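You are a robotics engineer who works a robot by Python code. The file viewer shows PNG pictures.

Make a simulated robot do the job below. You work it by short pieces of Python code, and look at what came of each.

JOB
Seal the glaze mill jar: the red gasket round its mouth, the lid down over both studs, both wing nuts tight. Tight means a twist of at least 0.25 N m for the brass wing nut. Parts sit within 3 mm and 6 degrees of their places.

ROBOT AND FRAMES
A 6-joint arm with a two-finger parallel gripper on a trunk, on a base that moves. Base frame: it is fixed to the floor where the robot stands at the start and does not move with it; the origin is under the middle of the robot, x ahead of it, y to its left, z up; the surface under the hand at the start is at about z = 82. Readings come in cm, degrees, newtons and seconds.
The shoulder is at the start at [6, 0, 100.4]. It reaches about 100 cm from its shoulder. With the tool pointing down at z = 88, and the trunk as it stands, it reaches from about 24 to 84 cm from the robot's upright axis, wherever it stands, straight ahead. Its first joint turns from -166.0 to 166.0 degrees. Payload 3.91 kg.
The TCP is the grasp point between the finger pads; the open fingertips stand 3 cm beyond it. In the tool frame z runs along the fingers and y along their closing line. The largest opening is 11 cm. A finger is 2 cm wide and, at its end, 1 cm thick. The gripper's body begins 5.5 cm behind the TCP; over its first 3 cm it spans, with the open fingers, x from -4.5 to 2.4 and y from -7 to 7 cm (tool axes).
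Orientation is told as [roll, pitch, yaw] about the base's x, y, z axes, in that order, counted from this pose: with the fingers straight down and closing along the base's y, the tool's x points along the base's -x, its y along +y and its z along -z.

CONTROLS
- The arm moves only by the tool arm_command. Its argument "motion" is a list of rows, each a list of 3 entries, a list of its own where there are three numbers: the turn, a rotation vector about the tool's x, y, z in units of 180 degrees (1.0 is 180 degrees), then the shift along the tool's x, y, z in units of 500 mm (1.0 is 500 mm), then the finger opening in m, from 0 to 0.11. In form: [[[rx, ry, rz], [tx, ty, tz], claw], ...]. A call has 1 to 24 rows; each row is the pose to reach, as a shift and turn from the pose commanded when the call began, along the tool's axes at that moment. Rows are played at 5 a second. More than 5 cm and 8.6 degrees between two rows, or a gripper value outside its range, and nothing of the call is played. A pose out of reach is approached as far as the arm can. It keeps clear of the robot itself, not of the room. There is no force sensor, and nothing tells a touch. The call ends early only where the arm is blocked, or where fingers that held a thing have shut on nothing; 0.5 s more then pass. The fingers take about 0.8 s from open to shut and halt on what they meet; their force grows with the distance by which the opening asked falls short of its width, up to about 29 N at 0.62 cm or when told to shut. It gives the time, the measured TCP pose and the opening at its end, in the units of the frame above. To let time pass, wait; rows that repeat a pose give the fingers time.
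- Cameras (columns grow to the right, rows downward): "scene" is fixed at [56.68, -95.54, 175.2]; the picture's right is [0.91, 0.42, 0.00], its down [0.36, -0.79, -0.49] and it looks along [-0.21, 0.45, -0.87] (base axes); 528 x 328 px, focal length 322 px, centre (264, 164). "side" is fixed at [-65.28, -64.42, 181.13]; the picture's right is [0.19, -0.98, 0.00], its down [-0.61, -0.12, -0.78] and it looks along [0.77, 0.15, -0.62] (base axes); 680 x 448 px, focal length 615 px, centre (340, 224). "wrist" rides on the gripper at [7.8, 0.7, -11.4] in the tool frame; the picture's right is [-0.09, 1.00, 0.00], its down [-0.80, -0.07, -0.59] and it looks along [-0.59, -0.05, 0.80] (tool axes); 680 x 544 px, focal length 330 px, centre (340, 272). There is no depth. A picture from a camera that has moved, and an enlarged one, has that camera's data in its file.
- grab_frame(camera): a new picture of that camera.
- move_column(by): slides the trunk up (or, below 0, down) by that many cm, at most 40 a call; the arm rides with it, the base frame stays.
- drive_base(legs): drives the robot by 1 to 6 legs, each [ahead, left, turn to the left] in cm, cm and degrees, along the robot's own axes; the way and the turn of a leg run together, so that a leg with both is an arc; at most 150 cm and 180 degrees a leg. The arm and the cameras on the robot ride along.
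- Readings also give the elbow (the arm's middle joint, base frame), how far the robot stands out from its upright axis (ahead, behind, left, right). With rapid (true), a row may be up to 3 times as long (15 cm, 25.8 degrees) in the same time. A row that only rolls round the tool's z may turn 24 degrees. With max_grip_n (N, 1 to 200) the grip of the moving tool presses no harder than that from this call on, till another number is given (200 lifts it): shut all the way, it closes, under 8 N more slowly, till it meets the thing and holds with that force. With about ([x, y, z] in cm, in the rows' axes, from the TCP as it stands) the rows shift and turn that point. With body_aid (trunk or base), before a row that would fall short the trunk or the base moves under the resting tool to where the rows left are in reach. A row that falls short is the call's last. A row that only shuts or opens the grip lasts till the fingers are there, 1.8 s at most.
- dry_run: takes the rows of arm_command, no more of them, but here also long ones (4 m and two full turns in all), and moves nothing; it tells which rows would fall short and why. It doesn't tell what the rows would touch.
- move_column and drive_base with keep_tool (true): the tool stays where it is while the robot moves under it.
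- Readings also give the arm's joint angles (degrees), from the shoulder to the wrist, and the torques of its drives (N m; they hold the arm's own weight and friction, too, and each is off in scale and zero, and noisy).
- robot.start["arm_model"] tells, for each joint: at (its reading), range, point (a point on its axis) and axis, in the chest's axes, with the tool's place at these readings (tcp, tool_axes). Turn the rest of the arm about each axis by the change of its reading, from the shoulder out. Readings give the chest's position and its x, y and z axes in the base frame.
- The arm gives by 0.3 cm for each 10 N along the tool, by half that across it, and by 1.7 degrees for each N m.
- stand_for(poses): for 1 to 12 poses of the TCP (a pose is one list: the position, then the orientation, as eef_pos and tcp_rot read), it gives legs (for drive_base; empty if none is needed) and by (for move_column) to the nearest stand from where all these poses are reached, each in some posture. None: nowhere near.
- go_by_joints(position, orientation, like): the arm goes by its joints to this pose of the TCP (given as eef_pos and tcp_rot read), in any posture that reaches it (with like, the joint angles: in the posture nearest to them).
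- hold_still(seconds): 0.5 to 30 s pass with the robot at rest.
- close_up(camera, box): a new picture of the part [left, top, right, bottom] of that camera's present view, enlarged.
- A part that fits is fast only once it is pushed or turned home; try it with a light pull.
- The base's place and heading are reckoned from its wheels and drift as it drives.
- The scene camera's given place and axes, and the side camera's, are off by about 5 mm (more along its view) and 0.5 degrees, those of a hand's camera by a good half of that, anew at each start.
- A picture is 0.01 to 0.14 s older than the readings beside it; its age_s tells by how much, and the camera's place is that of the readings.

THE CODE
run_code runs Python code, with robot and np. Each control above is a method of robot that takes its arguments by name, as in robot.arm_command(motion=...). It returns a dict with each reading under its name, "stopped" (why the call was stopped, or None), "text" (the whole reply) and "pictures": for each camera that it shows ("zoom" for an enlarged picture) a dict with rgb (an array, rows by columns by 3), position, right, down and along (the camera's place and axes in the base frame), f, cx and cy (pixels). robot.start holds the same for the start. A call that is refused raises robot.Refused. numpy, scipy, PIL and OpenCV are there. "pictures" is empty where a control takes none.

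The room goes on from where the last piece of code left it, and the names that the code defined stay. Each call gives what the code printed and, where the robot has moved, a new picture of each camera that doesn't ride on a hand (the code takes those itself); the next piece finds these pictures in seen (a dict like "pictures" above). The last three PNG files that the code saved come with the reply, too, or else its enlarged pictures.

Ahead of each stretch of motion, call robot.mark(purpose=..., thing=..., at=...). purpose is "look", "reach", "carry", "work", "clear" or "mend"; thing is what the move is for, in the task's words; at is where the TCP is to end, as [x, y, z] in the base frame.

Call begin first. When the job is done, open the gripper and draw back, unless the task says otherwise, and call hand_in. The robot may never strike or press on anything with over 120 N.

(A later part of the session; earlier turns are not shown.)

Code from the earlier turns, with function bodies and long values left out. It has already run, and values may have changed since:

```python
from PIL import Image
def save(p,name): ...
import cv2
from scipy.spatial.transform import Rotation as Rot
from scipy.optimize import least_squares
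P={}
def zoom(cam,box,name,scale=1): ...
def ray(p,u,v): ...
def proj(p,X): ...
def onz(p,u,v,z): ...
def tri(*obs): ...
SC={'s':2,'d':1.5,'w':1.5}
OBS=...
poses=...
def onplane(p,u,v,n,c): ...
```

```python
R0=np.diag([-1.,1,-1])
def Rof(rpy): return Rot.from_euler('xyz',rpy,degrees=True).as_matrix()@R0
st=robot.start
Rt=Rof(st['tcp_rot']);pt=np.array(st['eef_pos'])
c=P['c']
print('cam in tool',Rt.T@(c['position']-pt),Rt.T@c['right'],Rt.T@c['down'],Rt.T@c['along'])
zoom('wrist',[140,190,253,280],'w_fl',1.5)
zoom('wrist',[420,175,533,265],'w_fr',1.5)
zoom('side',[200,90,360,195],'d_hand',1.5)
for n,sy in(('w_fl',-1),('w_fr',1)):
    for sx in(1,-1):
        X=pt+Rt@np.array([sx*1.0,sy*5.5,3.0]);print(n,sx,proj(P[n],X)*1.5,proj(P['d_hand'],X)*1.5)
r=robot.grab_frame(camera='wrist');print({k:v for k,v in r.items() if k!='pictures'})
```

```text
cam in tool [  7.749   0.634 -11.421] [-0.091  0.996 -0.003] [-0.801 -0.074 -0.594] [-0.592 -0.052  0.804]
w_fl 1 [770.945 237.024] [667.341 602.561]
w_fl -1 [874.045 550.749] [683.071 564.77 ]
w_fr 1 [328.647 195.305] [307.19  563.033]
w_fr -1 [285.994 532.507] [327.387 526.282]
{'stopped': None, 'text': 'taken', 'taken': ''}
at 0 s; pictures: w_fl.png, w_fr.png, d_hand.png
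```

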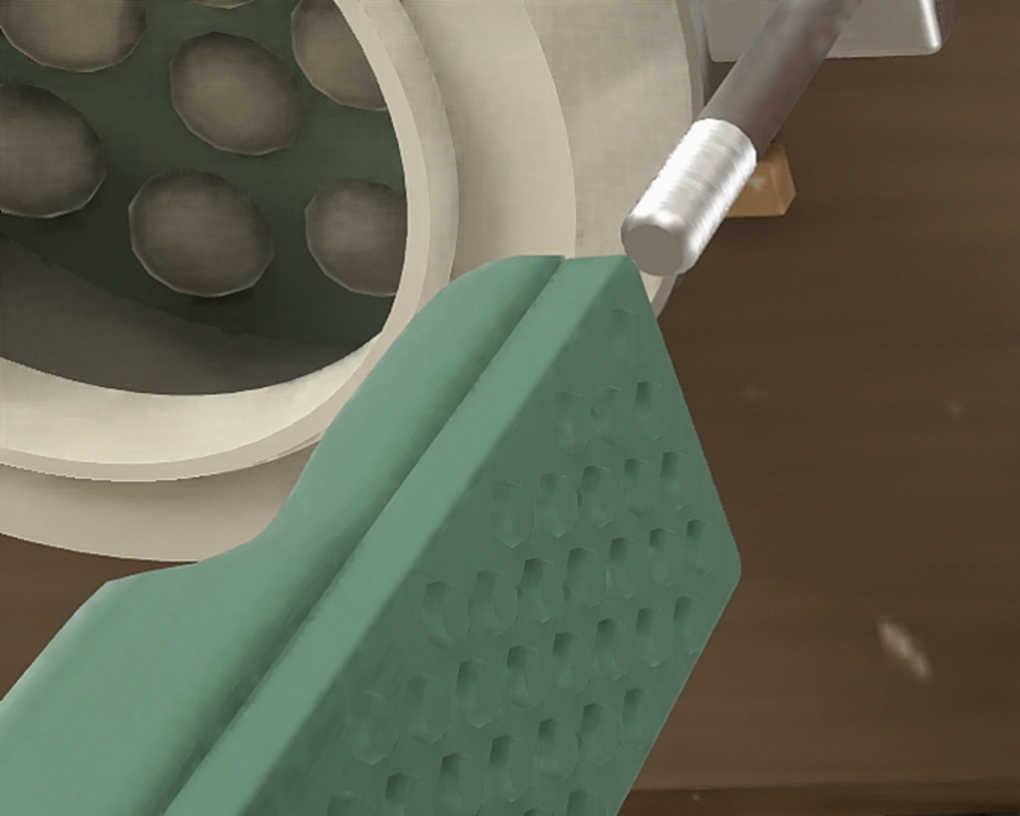

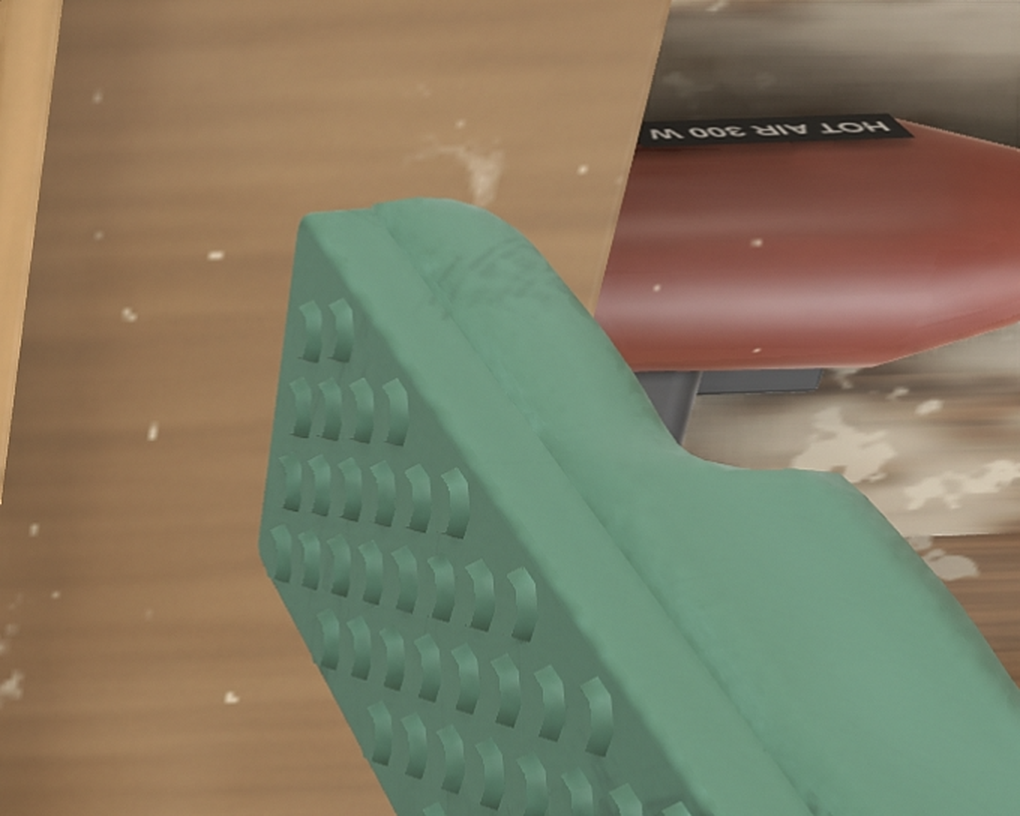

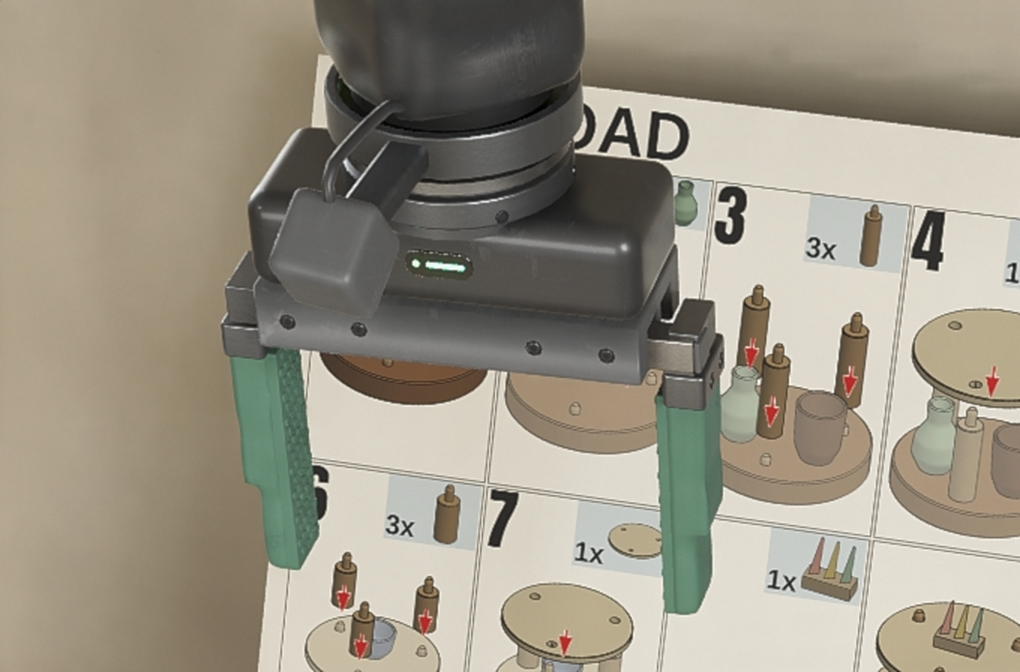

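```python
CAM={'s':'scene','d':'side','w':'wrist'}
def camR(p):
    M=np.stack([p['right'],p['down'],p['along']],1).astype(float)
    U,_,Vt=np.linalg.svd(M);return U@Vt
def corr(p,x):
    R=camR(p);q=dict(p);R2=R@Rot.from_rotvec(np.radians(x[3:6])).as_matrix()
    q['position']=np.array(p['position'])+R@x[:3];q['right'],q['down'],q['along']=R2.T;return q
P['w_0']=P['c'];SCL={'w_0':1}
def sc(n): return SCL.get(n,SC[n[0]])
def res0(x,ret=False):
    C={'s':x[0:6],'d':x[6:12],'w':x[12:18]};g=x[18:25];pts=x[25:].reshape(-1,3)
    r=[]
    for k,sg in(('s',1),('d',1),('w',.6)):
        r+=list(C[k]/(np.array([.4,.4,.8,.4,.4,.4])*sg))
    Q={}
    def add(n,u,v,X,s=1.5):
        if n not in Q:Q[n]=corr(P[n],C[n[0]])
        e=(proj(Q[n],X)*sc(n)-[u,v]);r.extend(e/s)
        if ret:print(n,np.round(e,1),end=' ')
    for (k,o),X in zip(OBS.items(),pts):
        if ret:print('\n',k,X,end=' ')
        for n,u,v in o:add(n,u,v,X)
    hw,hg,zt,sx,sz,ya,yb=g
    r+=[(hw-1)/.05,(hg-5.55)/.1,(zt-3)/.07]
    T=lambda *a:pt+Rt@np.array(a)
    if ret:print('\nfing')
    add('w_fl',634,255,T(hw,-hg,zt),4);add('w_fl',743,570,T(-hw,-hg,zt),4)
    add('w_fr',301,212,T(hw,hg,zt),4);add('w_fr',258,553,T(-hw,hg,zt),4)
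    add('d_hand',300,570,T(hw,hg,zt),2);add('d_hand',665,612,T(hw,-hg,zt),2)
    for y,(u,v),(u2,v2) in zip((-ya,-yb,yb,ya),[(93.5,363),(190,357),(438.5,342.5),(545,336.5)],[(606,355),(533.5,348),(359,329),(287.5,321.5)]):
        add('w_0',u,v,T(sx,y,sz),1);add('d_hand',u2,v2,T(sx,y,sz),1.5)
    return np.array(r)
x0=np.r_[np.zeros(18),1,5.55,3,2.4,-7,5,2.7,np.concatenate([tri(*[(P[n],u/sc(n),v/sc(n)) for n,u,v in o])[0] for o in OBS.values()])]
s=least_squares(res0,x0);res0(s.x,True)
cov=np.linalg.inv(s.jac.T@s.jac);sd=np.sqrt(np.diag(cov))
print('\n',s.x[:25].round(2),'\n',sd[:31].round(2),s.cost)
CC={'s':s.x[0:6],'d':s.x[6:12],'w':s.x[12:18]}
W=dict(zip(OBS,s.x[25:].reshape(-1,3)))
print(np.linalg.norm(W['studA']-W['studB']),np.linalg.norm(W['h1']-W['h2']))
```

```text
studA [ 32.89  -46.365 101.31 ] s_gas [-0.6 -0.1] d_jar [-0.1  0.5] w_jar [0.2 0.9] 
 studB [ 32.039 -63.913 101.363] s_jar [ 0.6 -1.7] d_jar [1.4 0.8] w_lid [0.2 0.2] 
 h1 [ 27.745 -73.843  85.99 ] s_lid [0.4 0.6] d_lid [-0.5 -0.1] w_lid [-0.4 -0.3] 
 h2 [ 43.635 -81.178  86.061] s_lid [-0.6  0.5] d_lid [-0.5 -0.1] w_lid [0.1 0.2] 
 knob [ 35.734 -77.51   88.951] s_lid [ 0.7 -0.8] d_lid [0.7 0.3] 
 c1 [ 26.886 -71.918  85.94 ] s_lid [0.3 0.4] d_lid [-0.4  0. ] w_lid [-0.3 -0.1] 
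 c2 [ 25.745 -74.414  85.99 ] s_lid [-0.2  1.2] d_lid [-0.4 -1. ] w_lid [ 0.2 -1. ] 
 c3 [ 45.68  -80.647  85.981] s_lid [ 0.9 -0.3] d_lid [0.1 0.5] w_lid [-0.6  0. ] 
 c4 [ 44.473 -83.096  86.034] s_lid [-0.7  0.3] d_lid [-0.3 -0.2] w_lid [0.3 0.2] 
 n1 [ 25.364 -33.543  84.508] s_gas [0.6 0.3] d_gas [ 0.4 -0.4] w_n1 [ 0.1 -0.4] 
 n2 [ 49.805 -42.957  84.534] s_n2 [-0.1  0. ] w_n2 [0. 0.] 
 sp1 [ 37.15  -31.658  84.493] s_gas [-0.3  0. ] d_gas [0.3 0. ] w_gas [0.5 0.1] 
 sp2 [ 36.863 -37.618  84.508] s_gas [ 0.1 -0.4] d_gas [-0.2  0.5] w_gas [-0.3  0.5] 
 sp3 [ 44.376 -28.309  83.308] s_gas [ 0. -0.] d_gas [0. 0.] 
 sp4 [ 25.037 -61.466  83.289] s_jar [-1.  -0.1] w_jar [0.4 0.5] 
 sp5 [ 49.779 -52.765  83.32 ] s_jar [ 0.1 -0. ] w_jar [-0. -0.] 
 sp6 [ 48.903 -73.763  83.37 ] s_lid [-0.5  0.3] d_lid [-0.1 -0.4] w_lid [ 0.3 -0.2] 
 sp7 [ 30.219 -81.946  83.367] s_lid [ 0.2 -0.3] d_lid [0.2 0.1] 
fing
w_fl [-1.4  0.7] w_fl [1.7 1.7] w_fr [-0.7 -0.2] w_fr [ 0.3 -1.4] d_hand [-0.8  0.5] d_hand [-0.5  0.2] w_0 [0.2 0.2] d_hand [ 0.1 -0.2] w_0 [-0.   0.4] d_hand [ 0.3 -0.8] w_0 [-0.3 -0.2] d_hand [-0.6 -0.1] w_0 [ 0.1 -0.7] d_hand [-0.  0.] 
 [ 0.09 -0.29 -1.07 -0.4  -0.02 -0.64  0.08 -0.14  0.25  0.1   0.05 -0.23
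  0.39 -0.14  0.63  0.19  0.16 -0.16  0.97  5.57  3.    2.33 -6.41  4.58
  2.52] 
 [0.21 0.26 0.44 0.15 0.13 0.11 0.19 0.28 0.57 0.14 0.09 0.08 0.02 0.05
 0.11 0.14 0.08 0.07 0.01 0.03 0.07 0.05 0.1  0.03 0.02 0.07 0.07 0.13
 0.08 0.15 0.13] 12.630188720861248
17.569000628045885 17.501279000460865
at 0 s; pictures: none, as the robot has not moved
```

```python
def Q(n): return corr(P[n],CC[n[0]])
def fitcirc(obs,x0,fixz=None):
    def f(x):
        r=[]
        for n,pts in obs.items():
            q=Q(n)
            for u,v in pts:
                X=onz(q,u/sc(n),v/sc(n),x[2]);r.append(np.hypot(*(X[:2]-x[:2]))-x[3])
        if fixz is not None:r.append((x[2]-fixz)*10)
        return r
    s=least_squares(f,x0);return s.x,np.std(s.fun).round(3)
def overlay(n,circs,out=None,pts=(),scale=None,crop=None):
    k=scale or sc(n);q=Q(n)
    im=cv2.resize(P[n]['rgb'].astype(np.uint8),None,fx=k,fy=k,interpolation=cv2.INTER_CUBIC)
    cols=[(0,255,0),(0,255,255),(255,0,255),(255,255,0),(0,100,255),(255,128,0)]
    for i,c in enumerate(circs):
        t=np.linspace(0,2*np.pi,int(max(24,c[3]*20)),endpoint=False)
        X=np.stack([c[0]+c[3]*np.cos(t),c[1]+c[3]*np.sin(t),c[2]+0*t],1)
        for u,v in proj(q,X)*k-.5: cv2.circle(im,(int(u*16),int(v*16)),12,cols[i%6],-1,cv2.LINE_AA,4)
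    for X in pts:
        u,v=proj(q,X)*k-.5;cv2.drawMarker(im,(int(round(u)),int(round(v))),(255,0,0),cv2.MARKER_CROSS,9,1)
    if crop: im=im[crop[1]:crop[3],crop[0]:crop[2]]
    Image.fromarray(im).save((out or 'o_'+n)+'.png')
gin=fitcirc({'w_gas':[(500,325),(303,510),(704,510),(510,722),(380,370)],'s_gas':[(545,484),(420,446),(650,455),(530,196),(362,340),(712,345)],'d_gas':[(490,380),(350,343),(620,355),(505,107),(297,260),(693,245)]},[33,-34,85,5])
gout=fitcirc({'w_gas':[(500,275),(261,515),(746,515),(505,758)],'s_gas':[(535,167),(750,345),(545,516),(400,208),(690,228)],'d_gas':[(510,82),(490,410),(254,255),(738,235),(340,127),(680,135)]},[33,-34,85,6])
print(gin,gout)
lipo=fitcirc({'w_jar':[(321,420),(600,665),(727,540),(460,312),(400,570)],'s_jar':[(515,119),(515,354),(384,238),(648,238)],'d_jar':[(510,115),(510,366),(324,238),(699,245)]},[32.5,-55,98,5])
lipi=fitcirc({'w_jar':[(332,425),(600,653),(714,540),(460,324)],'s_jar':[(515,124),(515,348),(389,238),(642,238)],'d_jar':[(510,121),(510,359),(331,238),(691,245)]},[32.5,-55,98,5])
sh=fitcirc({'w_jar':[(267,390),(440,240),(792,540),(600,701),(400,615)],'s_jar':[(515,91),(515,402),(336,250),(696,250)],'d_jar':[(510,92),(510,423),(259,250),(763,265)]},[32.5,-55,97,6])
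print(lipo,lipi,sh)
overlay('w_gas',[gin[0],gout[0]]);overlay('d_jar',[lipo[0],lipi[0],sh[0]]);overlay('w_jar',[lipo[0],lipi[0],sh[0]])
```

```text
(array([ 34.638, -34.705,  85.14 ,   5.093]), np.float64(0.068)) (array([ 34.633, -34.709,  85.152,   6.14 ]), np.float64(0.033))
(array([ 32.51 , -55.103,  97.494,   4.716]), np.float64(0.102)) (array([ 32.481, -55.143,  97.546,   4.484]), np.float64(0.057)) (array([ 32.522, -55.128,  97.01 ,   6.276]), np.float64(0.051))
at 0 s; pictures: o_w_gas.png, o_d_jar.png, o_w_jar.png
```

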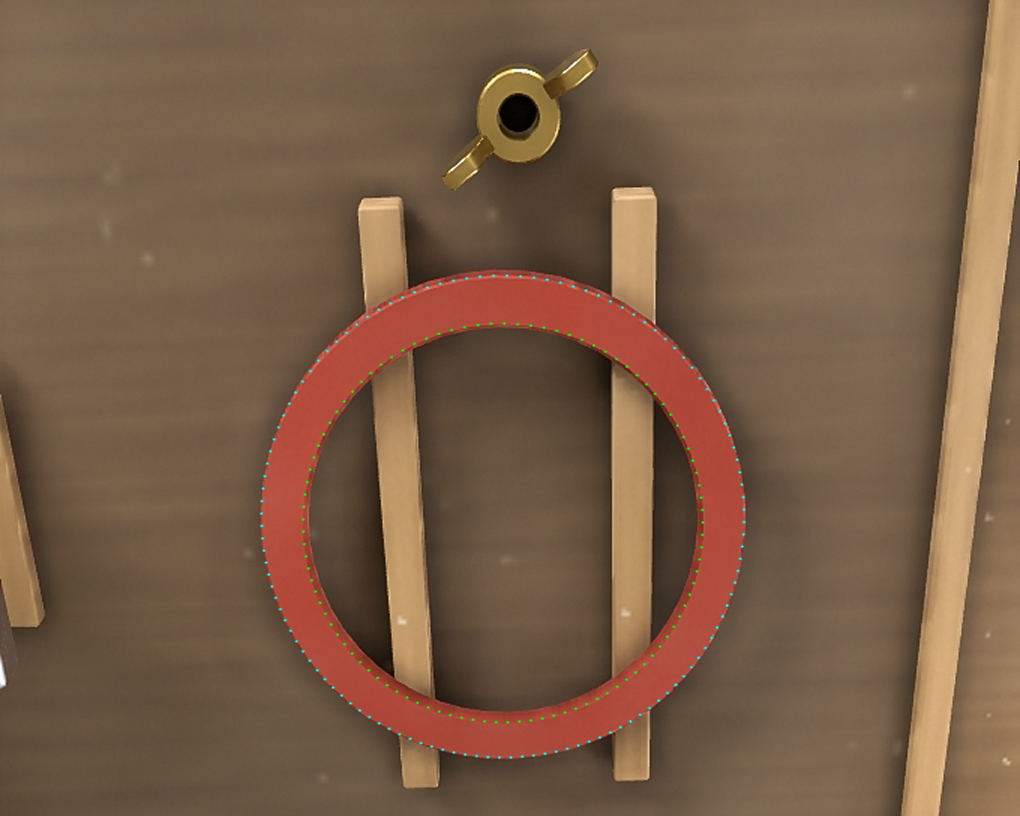

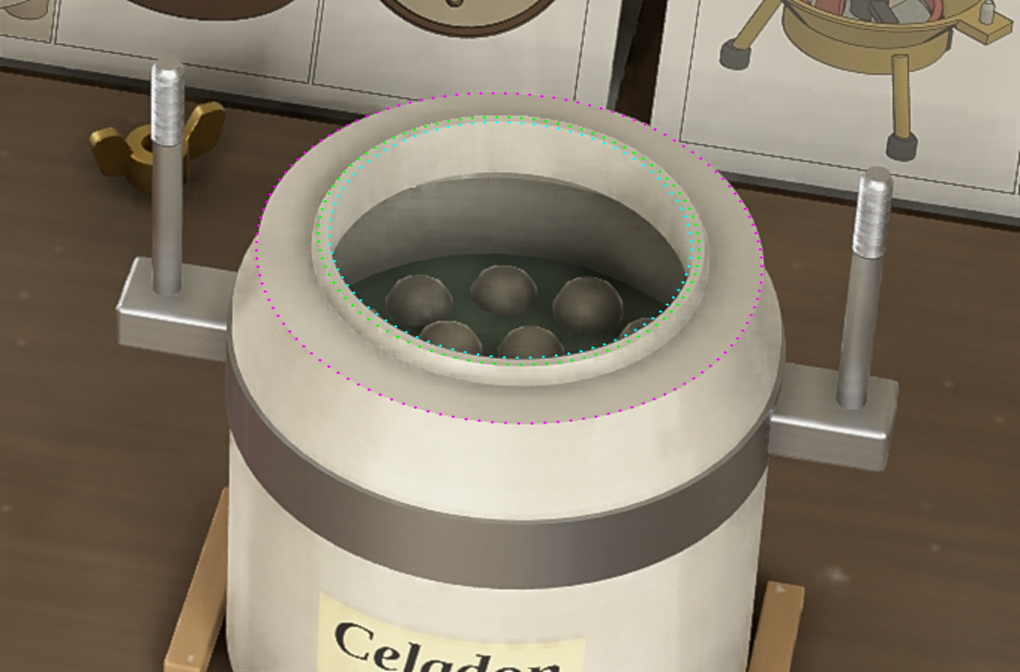

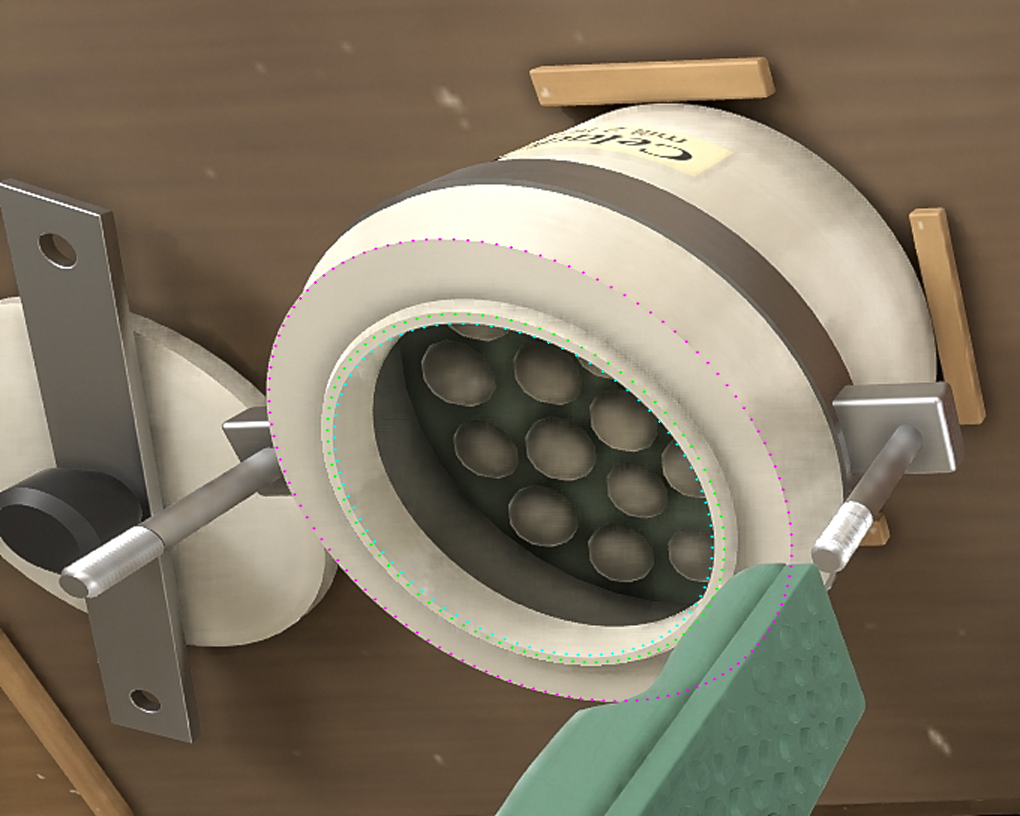

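```python
class S: pass
S.p=np.array(st['eef_pos'],float);S.R=Rof([0,0,0]);S.g=11.0;S.yaw=0.;S.tilt=np.zeros(2);LOG=[]
def Ry(yaw,tilt=(0,0)): return Rot.from_rotvec(np.radians([tilt[0],tilt[1],0])).as_matrix()@Rof([0,0,yaw])
def mkrows(poses):
    rows=[]
    for p,R,g in poses:
        rv=Rot.from_matrix(S.R.T@R).as_rotvec()/np.pi
        rows.append([rv.tolist(),(S.R.T@(np.array(p)-S.p)/50).tolist(),float(g)/100])
    return rows
def show(r):
    print('t',r['t'],'pos',r['eef_pos'],'rot',r['tcp_rot'],'gap',r['finger_gap'],'stopped',r['stopped'])
    print('   cmd',S.p,round(S.yaw,2),'q',r['joint angles'],'tq',r['joint torques'])
def play(poses,yaw=None,**kw):
    r=robot.arm_command(motion=mkrows(poses),**kw)
    S.p,S.R,S.g=np.array(poses[-1][0],float),poses[-1][1],poses[-1][2]
    if yaw is not None:S.yaw=yaw
    S.r=r;LOG.append((S.p.copy(),S.R.copy(),{k:v for k,v in r.items() if k!='pictures'}));show(r)
    if r['stopped']:print(r['text'])
    return r
def plan(wps,step=3.5,astep=7.5,rad=4.,nmin=2):
    # wps: [x,y,z,yaw,gap]; corners are rounded, speed is eased in and out
    K=np.array([[*S.p,S.yaw,S.g]]+[list(w) for w in wps],float)
    def L(a,b):
        d=b-a;return np.maximum(np.linalg.norm(d[...,:3],axis=-1)/step,np.maximum(abs(d[...,3])/astep,abs(d[...,4])/2.5))
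    pts=[K[0]]
    for i in range(1,len(K)-1):
        la,lb=np.linalg.norm(K[i,:3]-K[i-1,:3]),np.linalg.norm(K[i+1,:3]-K[i,:3])
        A=K[i]+(K[i-1]-K[i])*min(.5,rad/max(la,1e-6));B=K[i]+(K[i+1]-K[i])*min(.5,rad/max(lb,1e-6))
        for t in np.linspace(0,1,20):pts.append((1-t)**2*A+2*t*(1-t)*K[i]+t*t*B)
    pts.append(K[-1]);pts=np.array(pts)
    s=np.r_[0,np.cumsum(L(pts[:-1],pts[1:])+1e-9)]
    n=nmin
    while True:
        i=np.arange(n);v=np.minimum(1,np.minimum((i+.7)/2.5,(n-i-.4)/3.))
        if v.sum()>=s[-1]:break
        n+=1
    u=np.cumsum(v)/v.sum()*s[-1]
    return np.stack([np.interp(u,s,pts[:,j]) for j in range(5)],1)
def go(wps,tilt=None,dry=False,grip=None,**kw):
    T=plan(wps,**kw);t0=S.tilt.copy();t1=t0 if tilt is None else np.array(tilt,float)
    poses=[(x[:3],Ry(x[3],t0+(t1-t0)*(i+1)/len(T)),x[4]) for i,x in enumerate(T)]
    if dry:
        print(T);print(robot.dry_run(motion=mkrows(poses[:24]))['text']);return
    for i in range(0,len(poses),24):
        r=play(poses[i:i+24],yaw=T[min(i+24,len(T))-1,3],**({} if grip is None else {'max_grip_n':grip}))
        if r['stopped']:break
    S.tilt=t1
    return r
def grip(g,n=1,**kw): return play([(S.p,S.R,g)]*n,**kw)
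GC=np.array([34.635,-34.707]);JC=np.array([32.50,-55.13])
gp=[GC[0],GC[1]+5.55]
robot.mark(purpose='reach',thing='red gasket',at=[gp[0],gp[1],87.7])
r=go([[gp[0],gp[1],96,0,3.2],[gp[0],gp[1],91,0,3.2]])
print(r['pictures'].keys())
P['w_1']=r['pictures']['wrist'] if 'wrist' in r['pictures'] else robot.grab_frame(camera='wrist')['pictures']['wrist'];SCL['w_1']=1.5
overlay('w_1',[gin[0],gout[0]],pts=[W['n1'],W['n2'],W['sp1'],W['sp2'],W['sp3']])
zoom('side',[230,215,343,310],'d_1',1.5);zoom('scene',[240,90,328,150],'s_1',2)
```

```text
t 3.3 pos [34.76, -29.04, 91.06] rot [-0.2, 0.1, 0.0] gap 3.19 stopped None
   cmd [ 34.635 -29.157  91.   ] 0.0 q [35.9, 30.5, 0.0, 103.0, -0.3, 46.4, -35.8] tq [0.27, -16.52, -0.6, -4.34, -0.69, -0.13, 0.04]
dict_keys([])
at 3 s; pictures: scene, side, o_w_1.png, d_1.png, s_1.png
```

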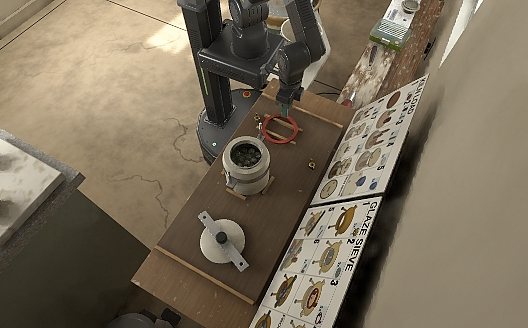

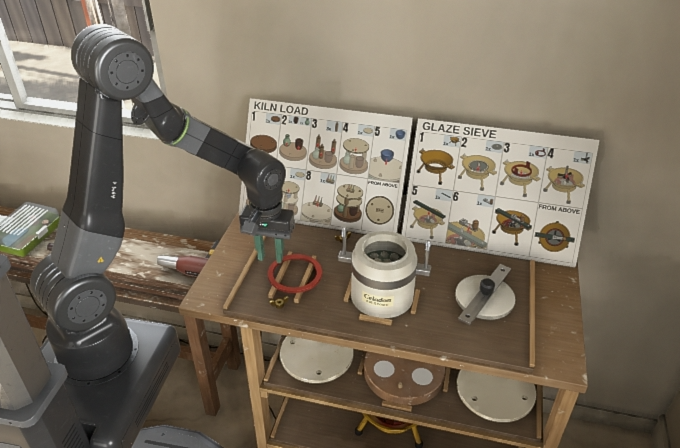

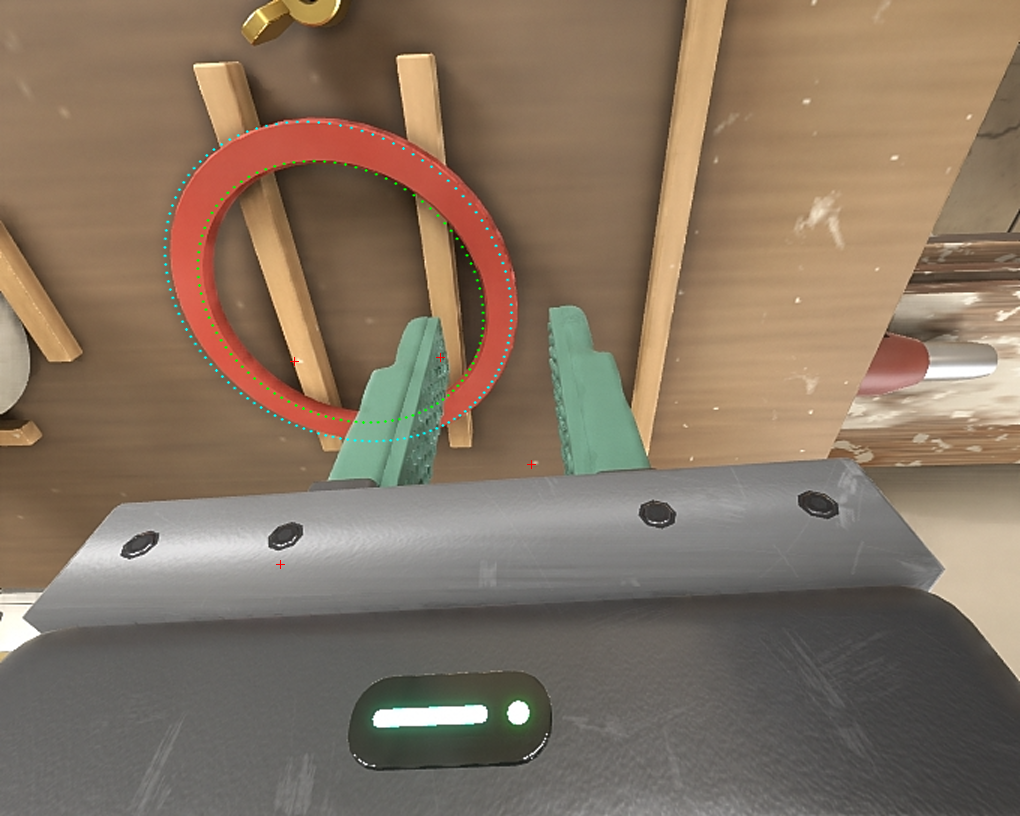

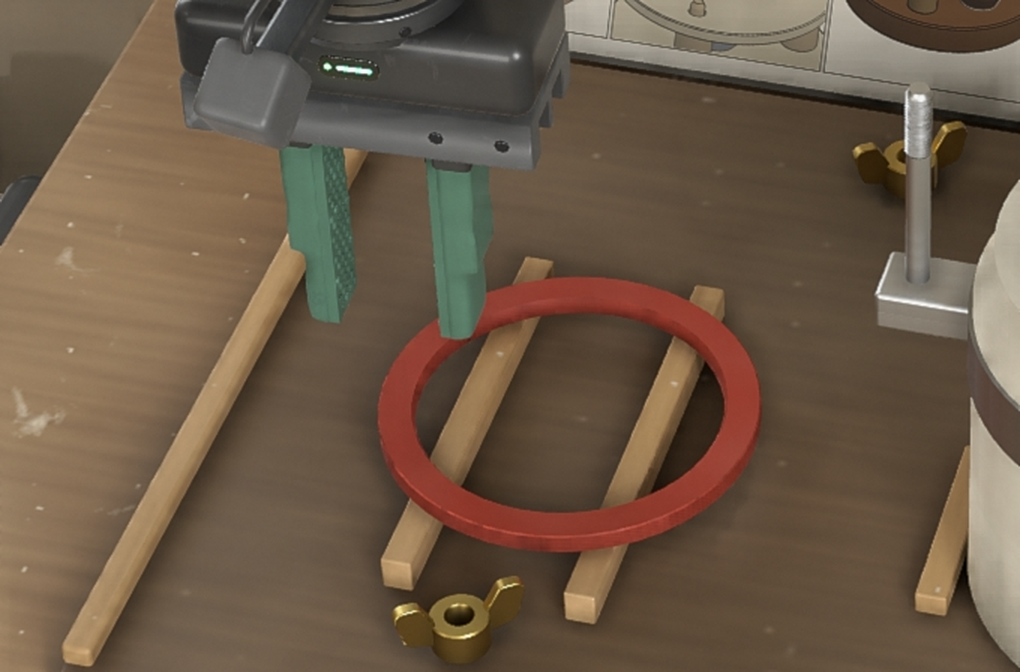

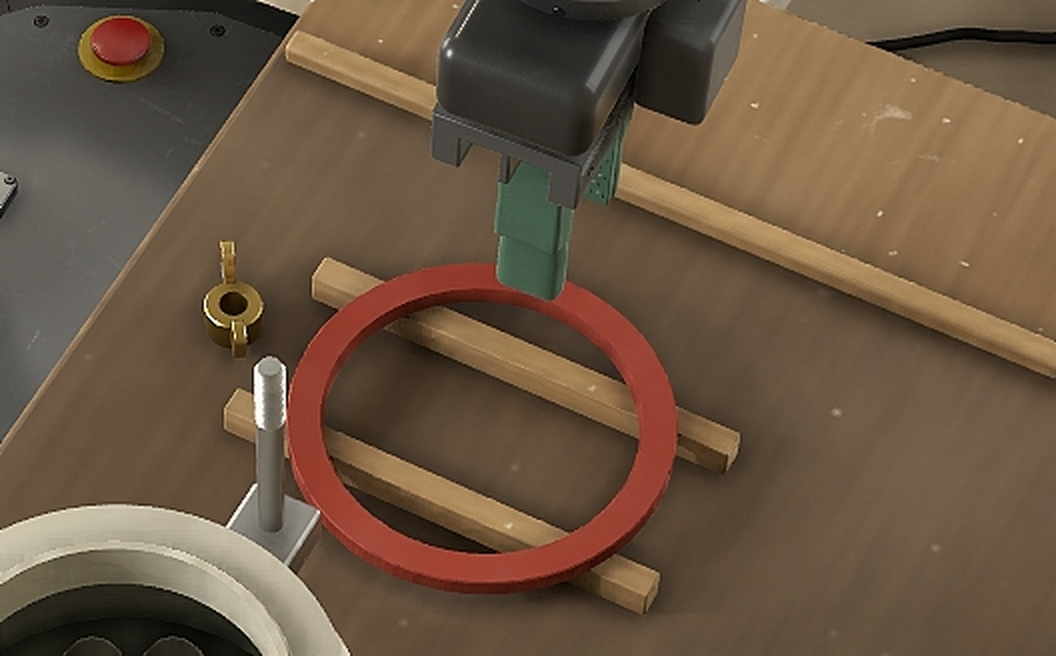

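```python
def camintool(p,r):
    R=Rof(r['tcp_rot']);return R.T@(p['position']-np.array(r['eef_pos'])),R.T@camR(p)
print(camintool(P['w_1'],S.r));print(S.r['text'])
am=st['arm_model']
def fk(r):
    q=r['joint angles'];p=np.array(am['tcp']);R=np.array(am['tool_axes']).T
    for i in range(6,-1,-1):
        ax=np.array(am['axis'][i])
        if not ax.any():continue
        M=Rot.from_rotvec(ax/np.linalg.norm(ax)*np.radians(q[i]-am['at'][i])).as_matrix();o=np.array(am['point'][i])
        p=o+M@(p-o);R=M@R
    C=np.array(r['chest axes']).T
    return np.array(r['chest position'])+C@p,Rot.from_matrix(C@R@R0.T).as_euler('xyz',degrees=True)
print(fk(st),fk(S.r))
zoom('wrist',[90,0,460,320],'w_1g',1.5)
```

```text
(array([  7.85 ,   0.71 , -11.399]), array([[-0.087, -0.801, -0.592],
       [ 0.996, -0.069, -0.052],
       [ 0.001, -0.595,  0.804]]))
t: 3.3
eef_pos: [34.76, -29.04, 91.06]
tcp_rot: [-0.2, 0.1, 0.0]
finger_gap: 3.19
joint angles: [35.9, 30.5, 0.0, 103.0, -0.3, 46.4, -35.8]
joint torques: [0.27, -16.52, -0.6, -4.34, -0.69, -0.13, 0.04]
elbow: [20.11, -10.4, 139.82]
joints allow a turn about the tool's z of: [200.0, -130.0]
trunk travel left (down, up): [-41.9, 12.1]
robot x, y, heading: [0.08, -0.19, 0.1]
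stands out: [44.5, 28.0, 28.0, 34.6]
chest position: [0.07, -0.05, 100.42]
chest axes: [[1.0, 0.0, -0.0005], [0.0, 1.0, 0.0009], [0.0005, -0.0009, 1.0]]
(array([ 27.401, -34.156, 118.499]), array([0.002, 0.012, 0.   ])) (array([ 34.796, -28.9  ,  91.121]), array([-0.229,  0.081,  0.111]))
at 3 s; pictures: w_1g.png
```

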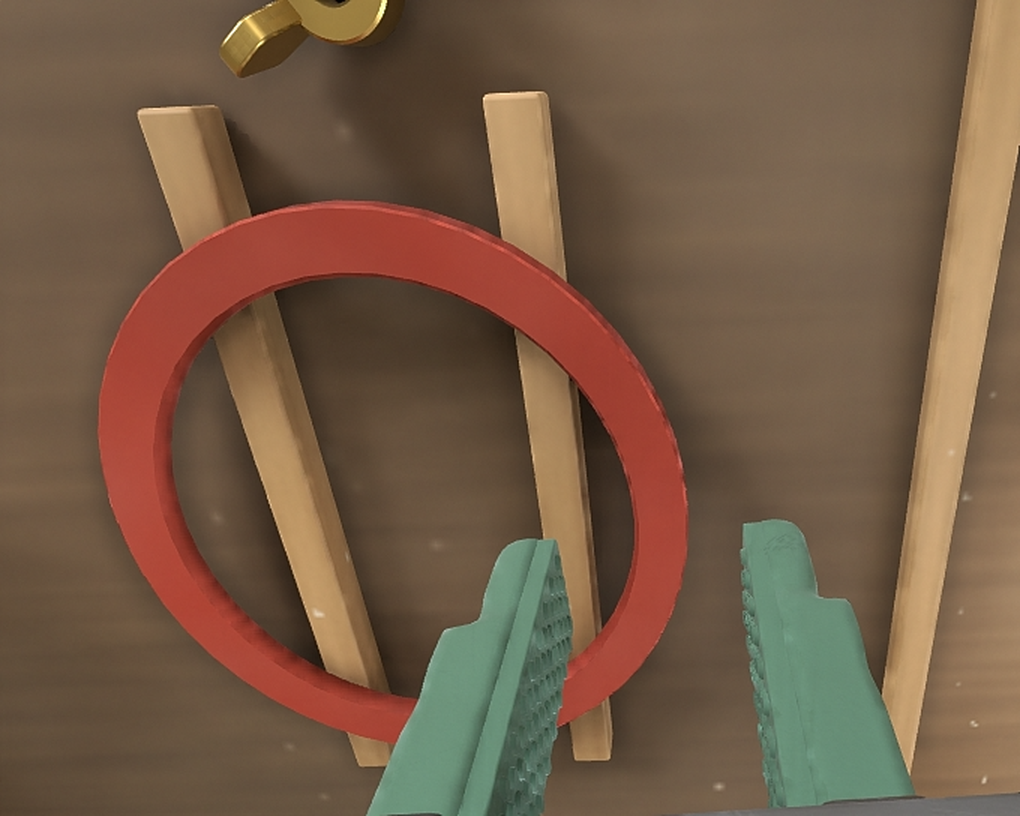

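```python
HEp=np.array([7.8,0.68,-11.41]);HER=camR({'right':[-0.088,0.996,0],'down':[-0.801,-0.071,-0.5945],'along':[-0.592,-0.052,0.804]})
STN={};PST={}
def station(name,r,pics):
    # tool pose: mean of the reading, the arm model and the hand camera's stated place
    ps=[np.array(r['eef_pos'])];Rs=[Rof(r['tcp_rot'])]
    pf,ef=fk(r);ps.append(pf+FKO);Rs.append(Rof(ef))
    for n in pics:
        PST[n]=name
    for n in pics:
        if n[0]=='w':
            R=camR(P[n])@HER.T;ps.append(P[n]['position']-R@HEp);Rs.append(R);break
    STN[name]=(np.mean(ps,0),Rot.from_matrix(Rs).mean().as_matrix(),r['finger_gap'])
    return ps
FKO=np.array([-.04,-.16,-.08])
print(station('0',st,[n for n in P if n[0]=='w' and n[1]=='_' and not n.startswith('w_1')]+['d_hand']))
print(station('1',S.r,['w_1','w_1g','d_1','s_1']))
OBS['sp2'].append(('w_1g',318,613));OBS['sp3'].append(('w_1g',719,786.5))
OBS['sp8']=[('w_1g',343,131),('w_n1',464,549),('s_1',292,336)][:2]
OBS['sp9']=[('w_1g',436,545),('w_gas',507,560),('s_gas',573,391),('d_gas',513,262)]
OBS['studA'].append(('w_fl',655,249))
TOBS=[('w_fl',634,255,('f',1,-1),4),('w_fl',743,570,('f',-1,-1),4),('w_fr',301,212,('f',1,1),4),('w_fr',258,553,('f',-1,1),4),
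('d_hand',300,570,('f',1,1),2),('d_hand',665,612,('f',1,-1),2),
('w_1g',557,539,('f',1,-1),2),('w_1g',742,522,('f',1,1),2),('d_1',340,323,('f',1,1),2),('d_1',440,336,('f',1,-1),2),
('d_1',501.5,146.5,('s',0),1.5),('d_1',435.5,138,('s',1),1.5)]
for i,((u,v),(u2,v2)) in enumerate(zip([(93.5,363),(190,357),(438.5,342.5),(545,336.5)],[(606,355),(533.5,348),(359,329),(287.5,321.5)])):
    TOBS+=[('w_0',u,v,('s',i),1),('d_hand',u2,v2,('s',i),1.5)]
DRV=set()   # stations after the base has driven
def stpose(k,d=np.zeros(6),b=np.zeros(3)):
    p,R,g=STN[k]
    if k in DRV:
        M=Rot.from_euler('z',b[2],degrees=True).as_matrix();o=np.array([32.5,-55,0]);p=o+M@(p-o)+[b[0],b[1],0];R=M@R
    return p+d[:3],Rot.from_rotvec(np.radians(d[3:])).as_matrix()@R,g
def wcam(n,pose,cw):
    q=dict(P[n]);q['position']=pose[0]+pose[1]@HEp;q['right'],q['down'],q['along']=(pose[1]@HER).T;return corr(q,cw)
def BA(verbose=True):
    global CC,W,DS,BO,GG
    ks=list(STN);n0=28+6*len(ks)
    def res(x,ret=False):
        C={'s':x[0:6],'d':x[6:12],'w':x[12:18]};hw,dg,zt,sx,sz,ya,yb=x[18:25];b=x[25:28];D=x[28:n0].reshape(-1,6);pts=x[n0:].reshape(-1,3)
        r=[(hw-1)/.05,(dg-.05)/.1,(zt-3)/.07]+list(b/[1,1,1.])+list((D/[.04,.04,.04,.08,.08,.08]).ravel())
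        for k,sg in(('s',1),('d',1),('w',.6)):r+=list(C[k]/(np.array([.4,.4,.8,.4,.4,.4])*sg))
        PO={k:stpose(k,d,b) for k,d in zip(ks,D)};QQ={}
        def add(n,u,v,X,s=1.5):
            if n not in QQ:QQ[n]=wcam(n,PO[PST[n]],C['w']) if n[0]=='w' else corr(P[n],C[n[0]])
            e=(proj(QQ[n],X)*sc(n)-[u,v]);r.extend(e/s)
            if ret and np.abs(e/s).max()>1:print('    ',n,(u,v),np.round(e,1))
        for (k,o),X in zip(OBS.items(),pts):
            if ret:print(k,X)
            for n,u,v in o:add(n,u,v,X)
        for n,u,v,f,s_ in TOBS:
            p,R,g=PO[PST[n]]
            t=[f[1]*hw,f[2]*(g/2+dg),zt] if f[0]=='f' else [sx,(-ya,-yb,yb,ya)[f[1]],sz]
            add(n,u,v,p+R@np.array(t),s_)
        return np.array(r)
    x0=np.r_[CC['s'],CC['d'],CC['w'],1,.05,3,2.33,-6.4,4.58,2.52,np.zeros(3+6*len(ks)),np.concatenate([W[k] if k in W else tri(*[(P[n],u/sc(n),v/sc(n)) for n,u,v in o])[0] for k,o in OBS.items()])]
    s=least_squares(res,x0,loss='soft_l1',f_scale=1.5);x=s.x
    if verbose:res(x,True)
    CC={'s':x[0:6],'d':x[6:12],'w':x[12:18]};W=dict(zip(OBS,x[n0:].reshape(-1,3)));DS=dict(zip(ks,x[28:n0].reshape(-1,6)));BO=x[25:28];GG=x[18:25]
    sd=np.sqrt(np.diag(np.linalg.inv(s.jac.T@s.jac)))
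    print(CC,GG,'base',BO,'sd w',sd[12:18],'cost',s.cost)
    for k in ks:print(k,DS[k])
def pose_of(k): return stpose(k,DS.get(k,np.zeros(6)),BO)
def Q(n): return wcam(n,pose_of(PST[n]),CC['w']) if n[0]=='w' else corr(P[n],CC[n[0]])
BA()
gout=fitcirc({'w_1g':[(99,425),(350,207),(688,510),(300,712),(150,287),(640,665)],'w_gas':[(500,275),(261,515),(746,515),(505,758)],'s_gas':[(535,167),(750,345),(545,516),(400,208),(690,228)],'d_gas':[(510,82),(490,410),(254,255),(738,235),(340,127),(680,135)]},[33,-34,85,6])
print(gout,pose_of('1')[0]);g_=gout[0]
overlay('w_1g',[g_,[g_[0],g_[1],g_[2],5.05],[g_[0],g_[1],W['sp2'][2],5.05]])
```

```text
[array([ 27.35, -34.34, 118.39]), array([ 27.361, -34.316, 118.419]), array([ 27.394, -34.379, 118.396])]
[array([ 34.76, -29.04,  91.06]), array([ 34.756, -29.06 ,  91.041]), array([ 34.711, -29.011,  91.05 ])]
studA [ 32.967 -46.336 101.257]
     w_jar (826, 557) [0.5 2.9]
studB [ 32.054 -63.9   101.264]
     s_jar (373, 381) [ 0.1 -1.7]
h1 [ 27.75  -73.813  85.839]
h2 [ 43.658 -81.177  85.895]
knob [ 35.749 -77.5    88.798]
c1 [ 26.892 -71.884  85.793]
c2 [ 25.747 -74.384  85.837]
c3 [ 45.707 -80.648  85.816]
c4 [ 44.494 -83.099  85.864]
n1 [ 25.41  -33.445  84.425]
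n2 [ 49.889 -42.905  84.432]
sp1 [ 37.225 -31.566  84.406]
sp2 [ 36.934 -37.53   84.4  ]
sp3 [ 44.471 -28.211  83.217]
sp4 [ 25.051 -61.41   83.157]
sp5 [ 49.85  -52.727  83.202]
sp6 [ 48.944 -73.752  83.212]
sp7 [ 30.218 -81.927  83.2  ]
sp8 [ 27.563 -34.28   83.078]
sp9 [ 35.968 -34.652  83.18 ]
{'s': array([ 0.06 , -0.133, -1.133, -0.329,  0.038, -0.588]), 'd': array([ 0.122, -0.091,  0.128,  0.109,  0.016, -0.112]), 'w': array([ 0.348, -0.099,  0.661,  0.176,  0.202,  0.01 ])} [ 0.972  0.072  2.996  2.322 -6.394  4.584  2.523] base [ 0. -0.  0.] sd w [0.02  0.051 0.081 0.117 0.081 0.073] cost 13.464916893870923
0 [-0.001  0.022 -0.004  0.053  0.017 -0.013]
1 [-0.    -0.021  0.001  0.008 -0.003 -0.004]
(array([ 34.712, -34.603,  85.042,   6.152]), np.float64(0.032)) [ 34.742 -29.059  91.051]
at 3 s; pictures: o_w_1g.png
```

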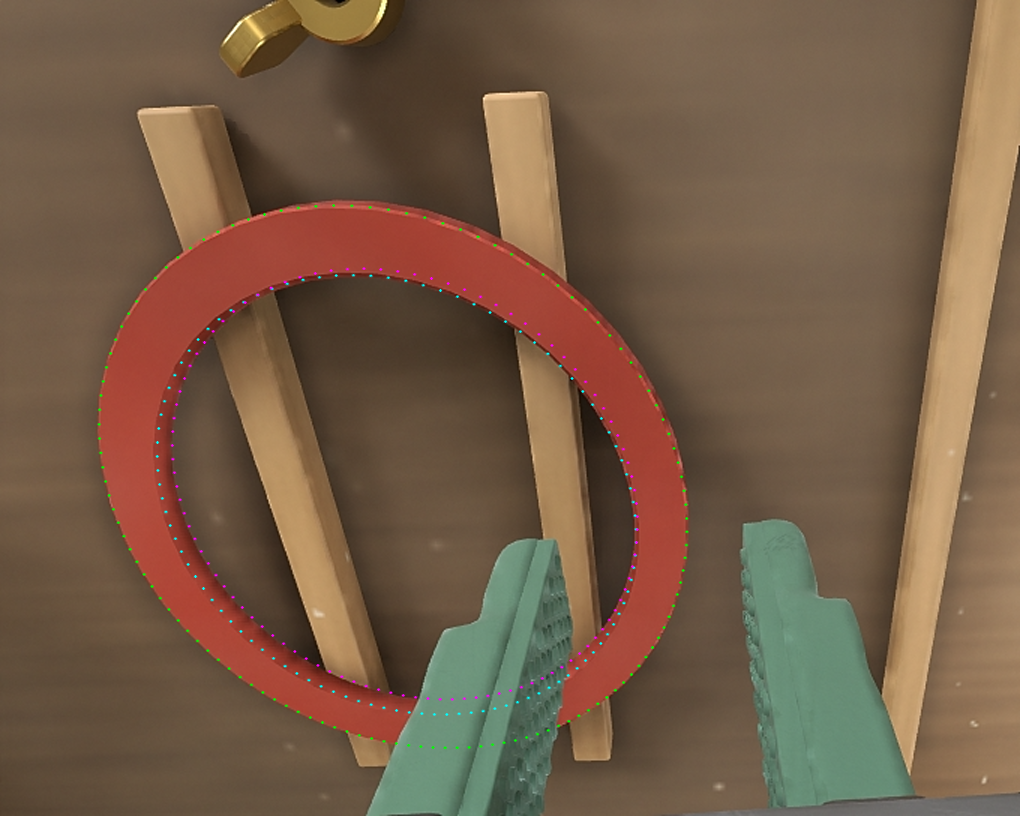

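```python
S.p=S.p+np.array([.09,.08,.04])   # re-base my record of the commanded pose on the readings
robot.mark(purpose='reach',thing='red gasket',at=[34.71,-29.06,87.55])
go([[34.71,-29.06,87.55,0,2.1]],step=2)
r=grip(0)
zoom('wrist',[20,20,440,360],'w_2g',1.5);station('2',r,['w_2g'])
zoom('side',[230,215,343,310],'d_2',1.5)
overlay('w_2g',[g_,[g_[0],g_[1],g_[2],5.05]])
```

```text
t 4.6 pos [34.43, -29.06, 87.4] rot [0.0, 0.2, 0.1] gap 2.1 stopped None
   cmd [ 34.71 -29.06  87.55] 0.0 q [36.3, 34.8, 0.0, 104.5, -0.2, 40.8, -36.2] tq [0.9, -18.19, -0.37, -3.53, -0.62, -0.12, 0.01]
t 5.4 pos [34.44, -29.05, 87.44] rot [0.1, 0.2, 0.1] gap 1.12 stopped None
   cmd [ 34.71 -29.06  87.55] 0.0 q [36.3, 34.8, 0.0, 104.4, -0.1, 41.0, -36.3] tq [0.49, -17.27, -0.18, -3.62, -0.57, 0.03, 0.01]
at 5 s; pictures: scene, side, w_2g.png, d_2.png, o_w_2g.png
```

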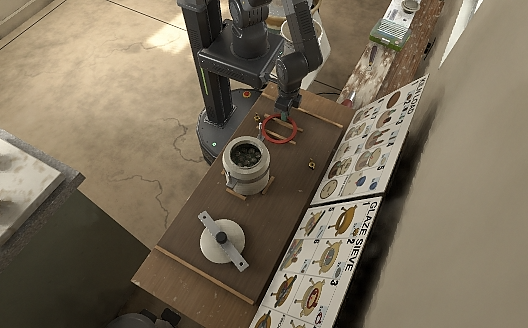

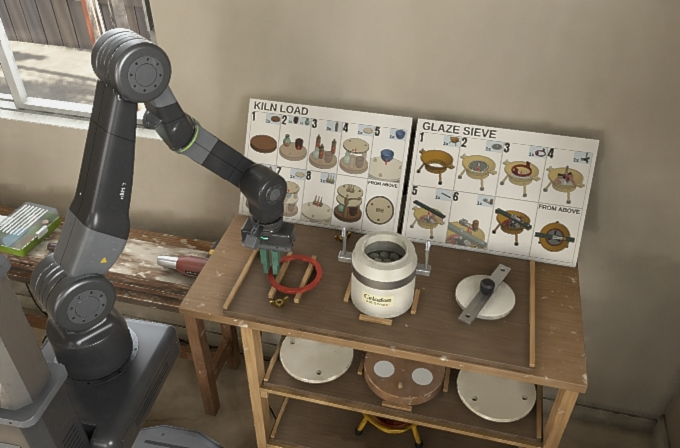

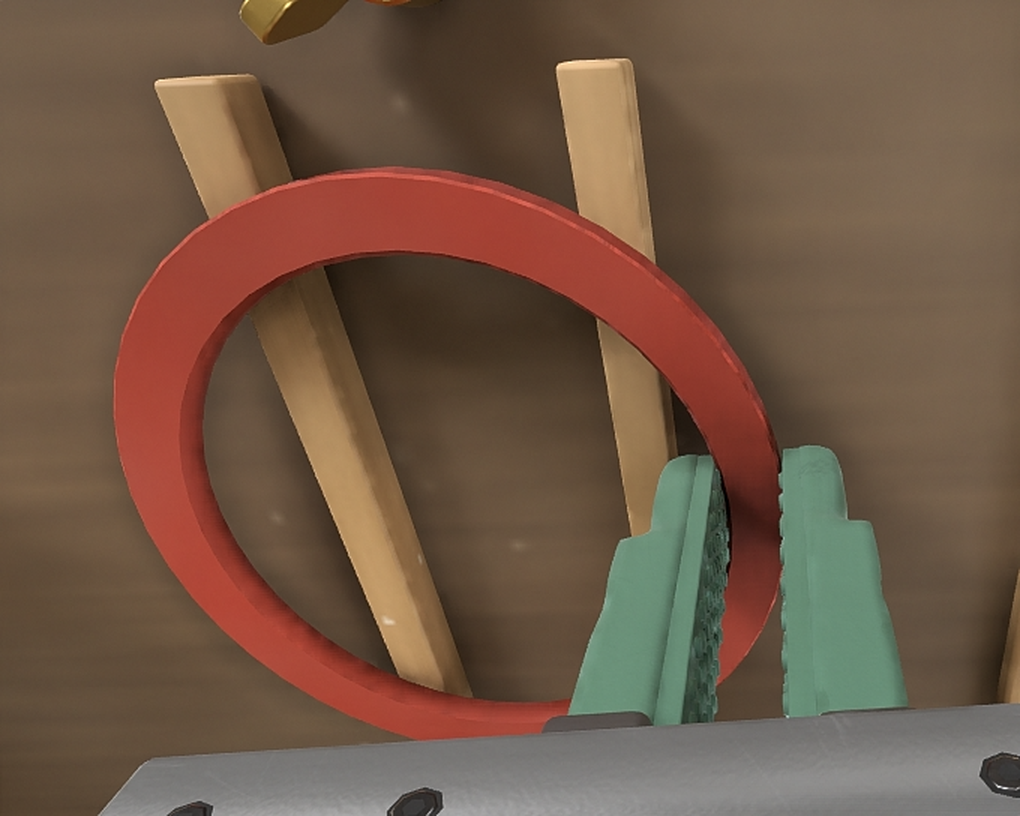

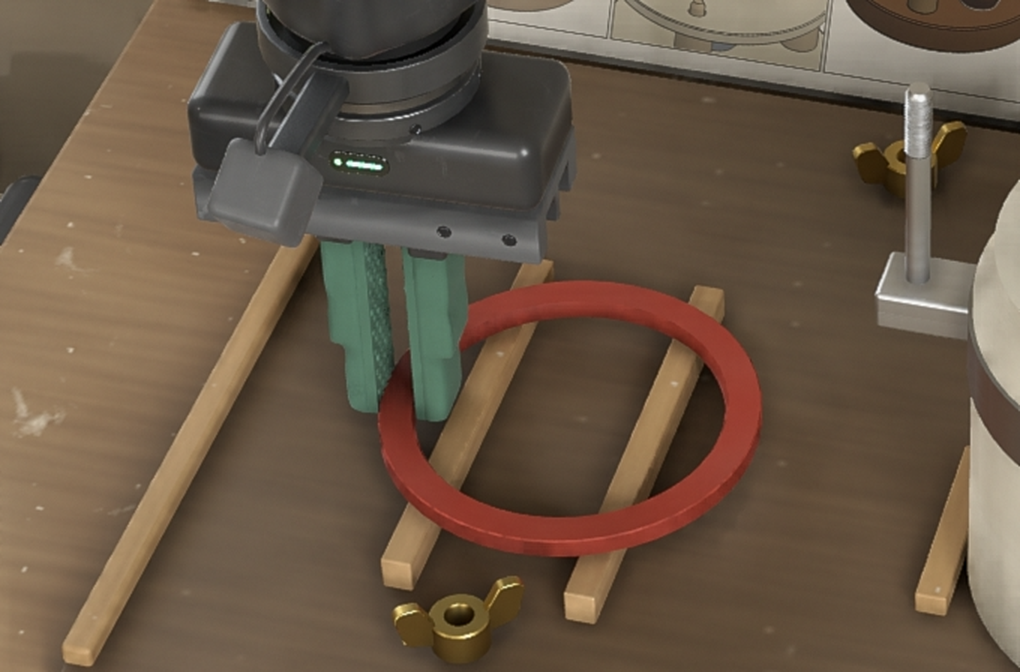

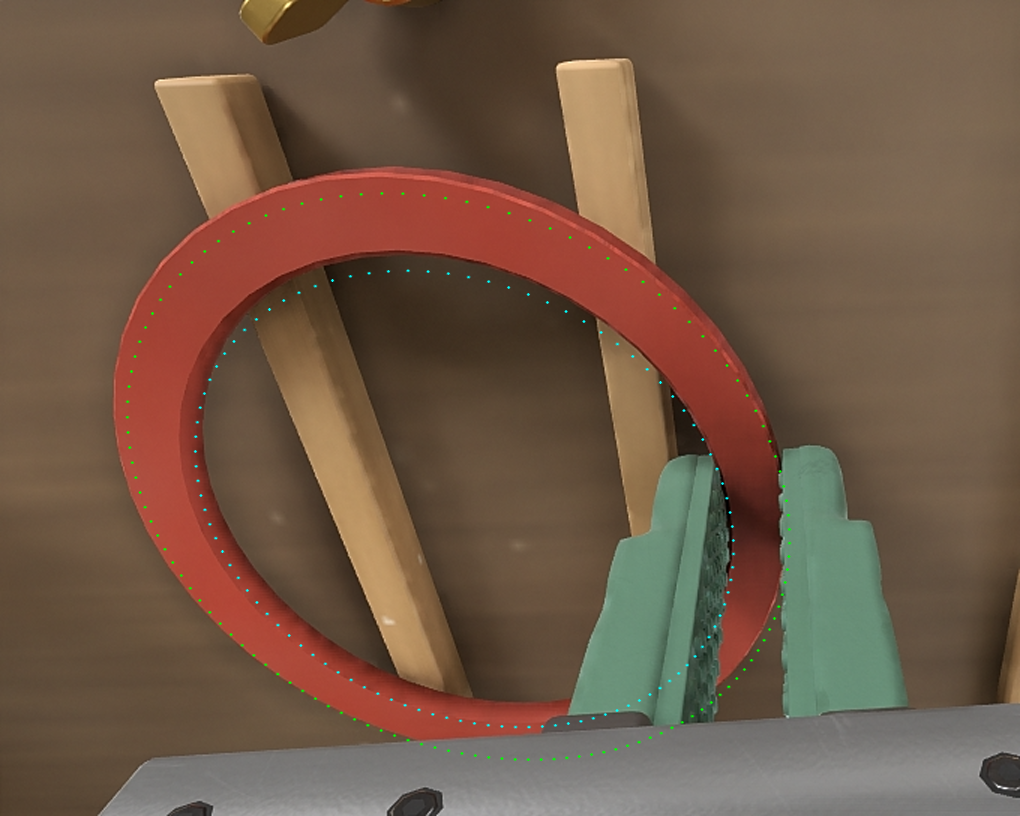

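```python
SH={'w_jar':[(267,390),(440,240),(792,540),(600,701),(400,615)],'s_jar':[(515,91),(515,402),(336,250),(696,250)],'d_jar':[(510,92),(510,423),(259,250),(763,265)]}
sh=fitcirc(SH,[32.5,-55,97,6]);print(sh);JC=sh[0][:2]
tg=JC+5.55*np.array([np.cos(np.radians(145)),np.sin(np.radians(145))])
robot.mark(purpose='carry',thing='red gasket',at=[tg[0],tg[1],100.5])
r=go([[34.6,-29.06,90,0,0],[33.0,-30.5,102,20,0]],rad=2)
zoom('wrist',[20,20,440,360],'w_3g',1.5);station('3',r,['w_3g'])
zoom('side',[230,160,380,270],'d_3',1.5)
```

```text
(array([ 32.555, -55.094,  96.913,   6.285]), np.float64(0.053))
t 6.7 pos [33.2, -29.87, 97.98] rot [0.1, 0.0, 13.2] gap 0.0 stopped stopped in row 5: the held thing left the tool; the commanded pose is now the measured one
   cmd [ 33.  -30.5 102. ] 20.0 q [38.2, 23.0, 0.0, 99.6, 0.0, 57.5, -51.4] tq [1.11, -13.99, -0.54, -5.95, -0.89, 0.0, 0.07]
t: 6.7
eef_pos: [33.2, -29.87, 97.98]
tcp_rot: [0.1, 0.0, 13.2]
finger_gap: 0.0
joint angles: [38.2, 23.0, 0.0, 99.6, 0.0, 57.5, -51.4]
joint torques: [1.11, -13.99, -0.54, -5.95, -0.89, 0.0, 0.07]
elbow: [15.53, -7.39, 141.94]
joints allow a turn about the tool's z of: [220.0, -120.0]
trunk travel left (down, up): [-41.9, 12.1]
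robot x, y, heading: [0.08, -0.19, 0.1]
stands out: [43.1, 28.0, 28.0, 35.8]
chest position: [-0.03, 0.07, 100.38]
chest axes: [[1.0, 0.0, -0.0001], [0.0, 1.0, 0.0007], [0.0001, -0.0007, 1.0]]
stopped in row 5: the held thing left the tool; the commanded pose is now the measured one
at 7 s; pictures: scene, side, w_3g.png, d_3.png
```

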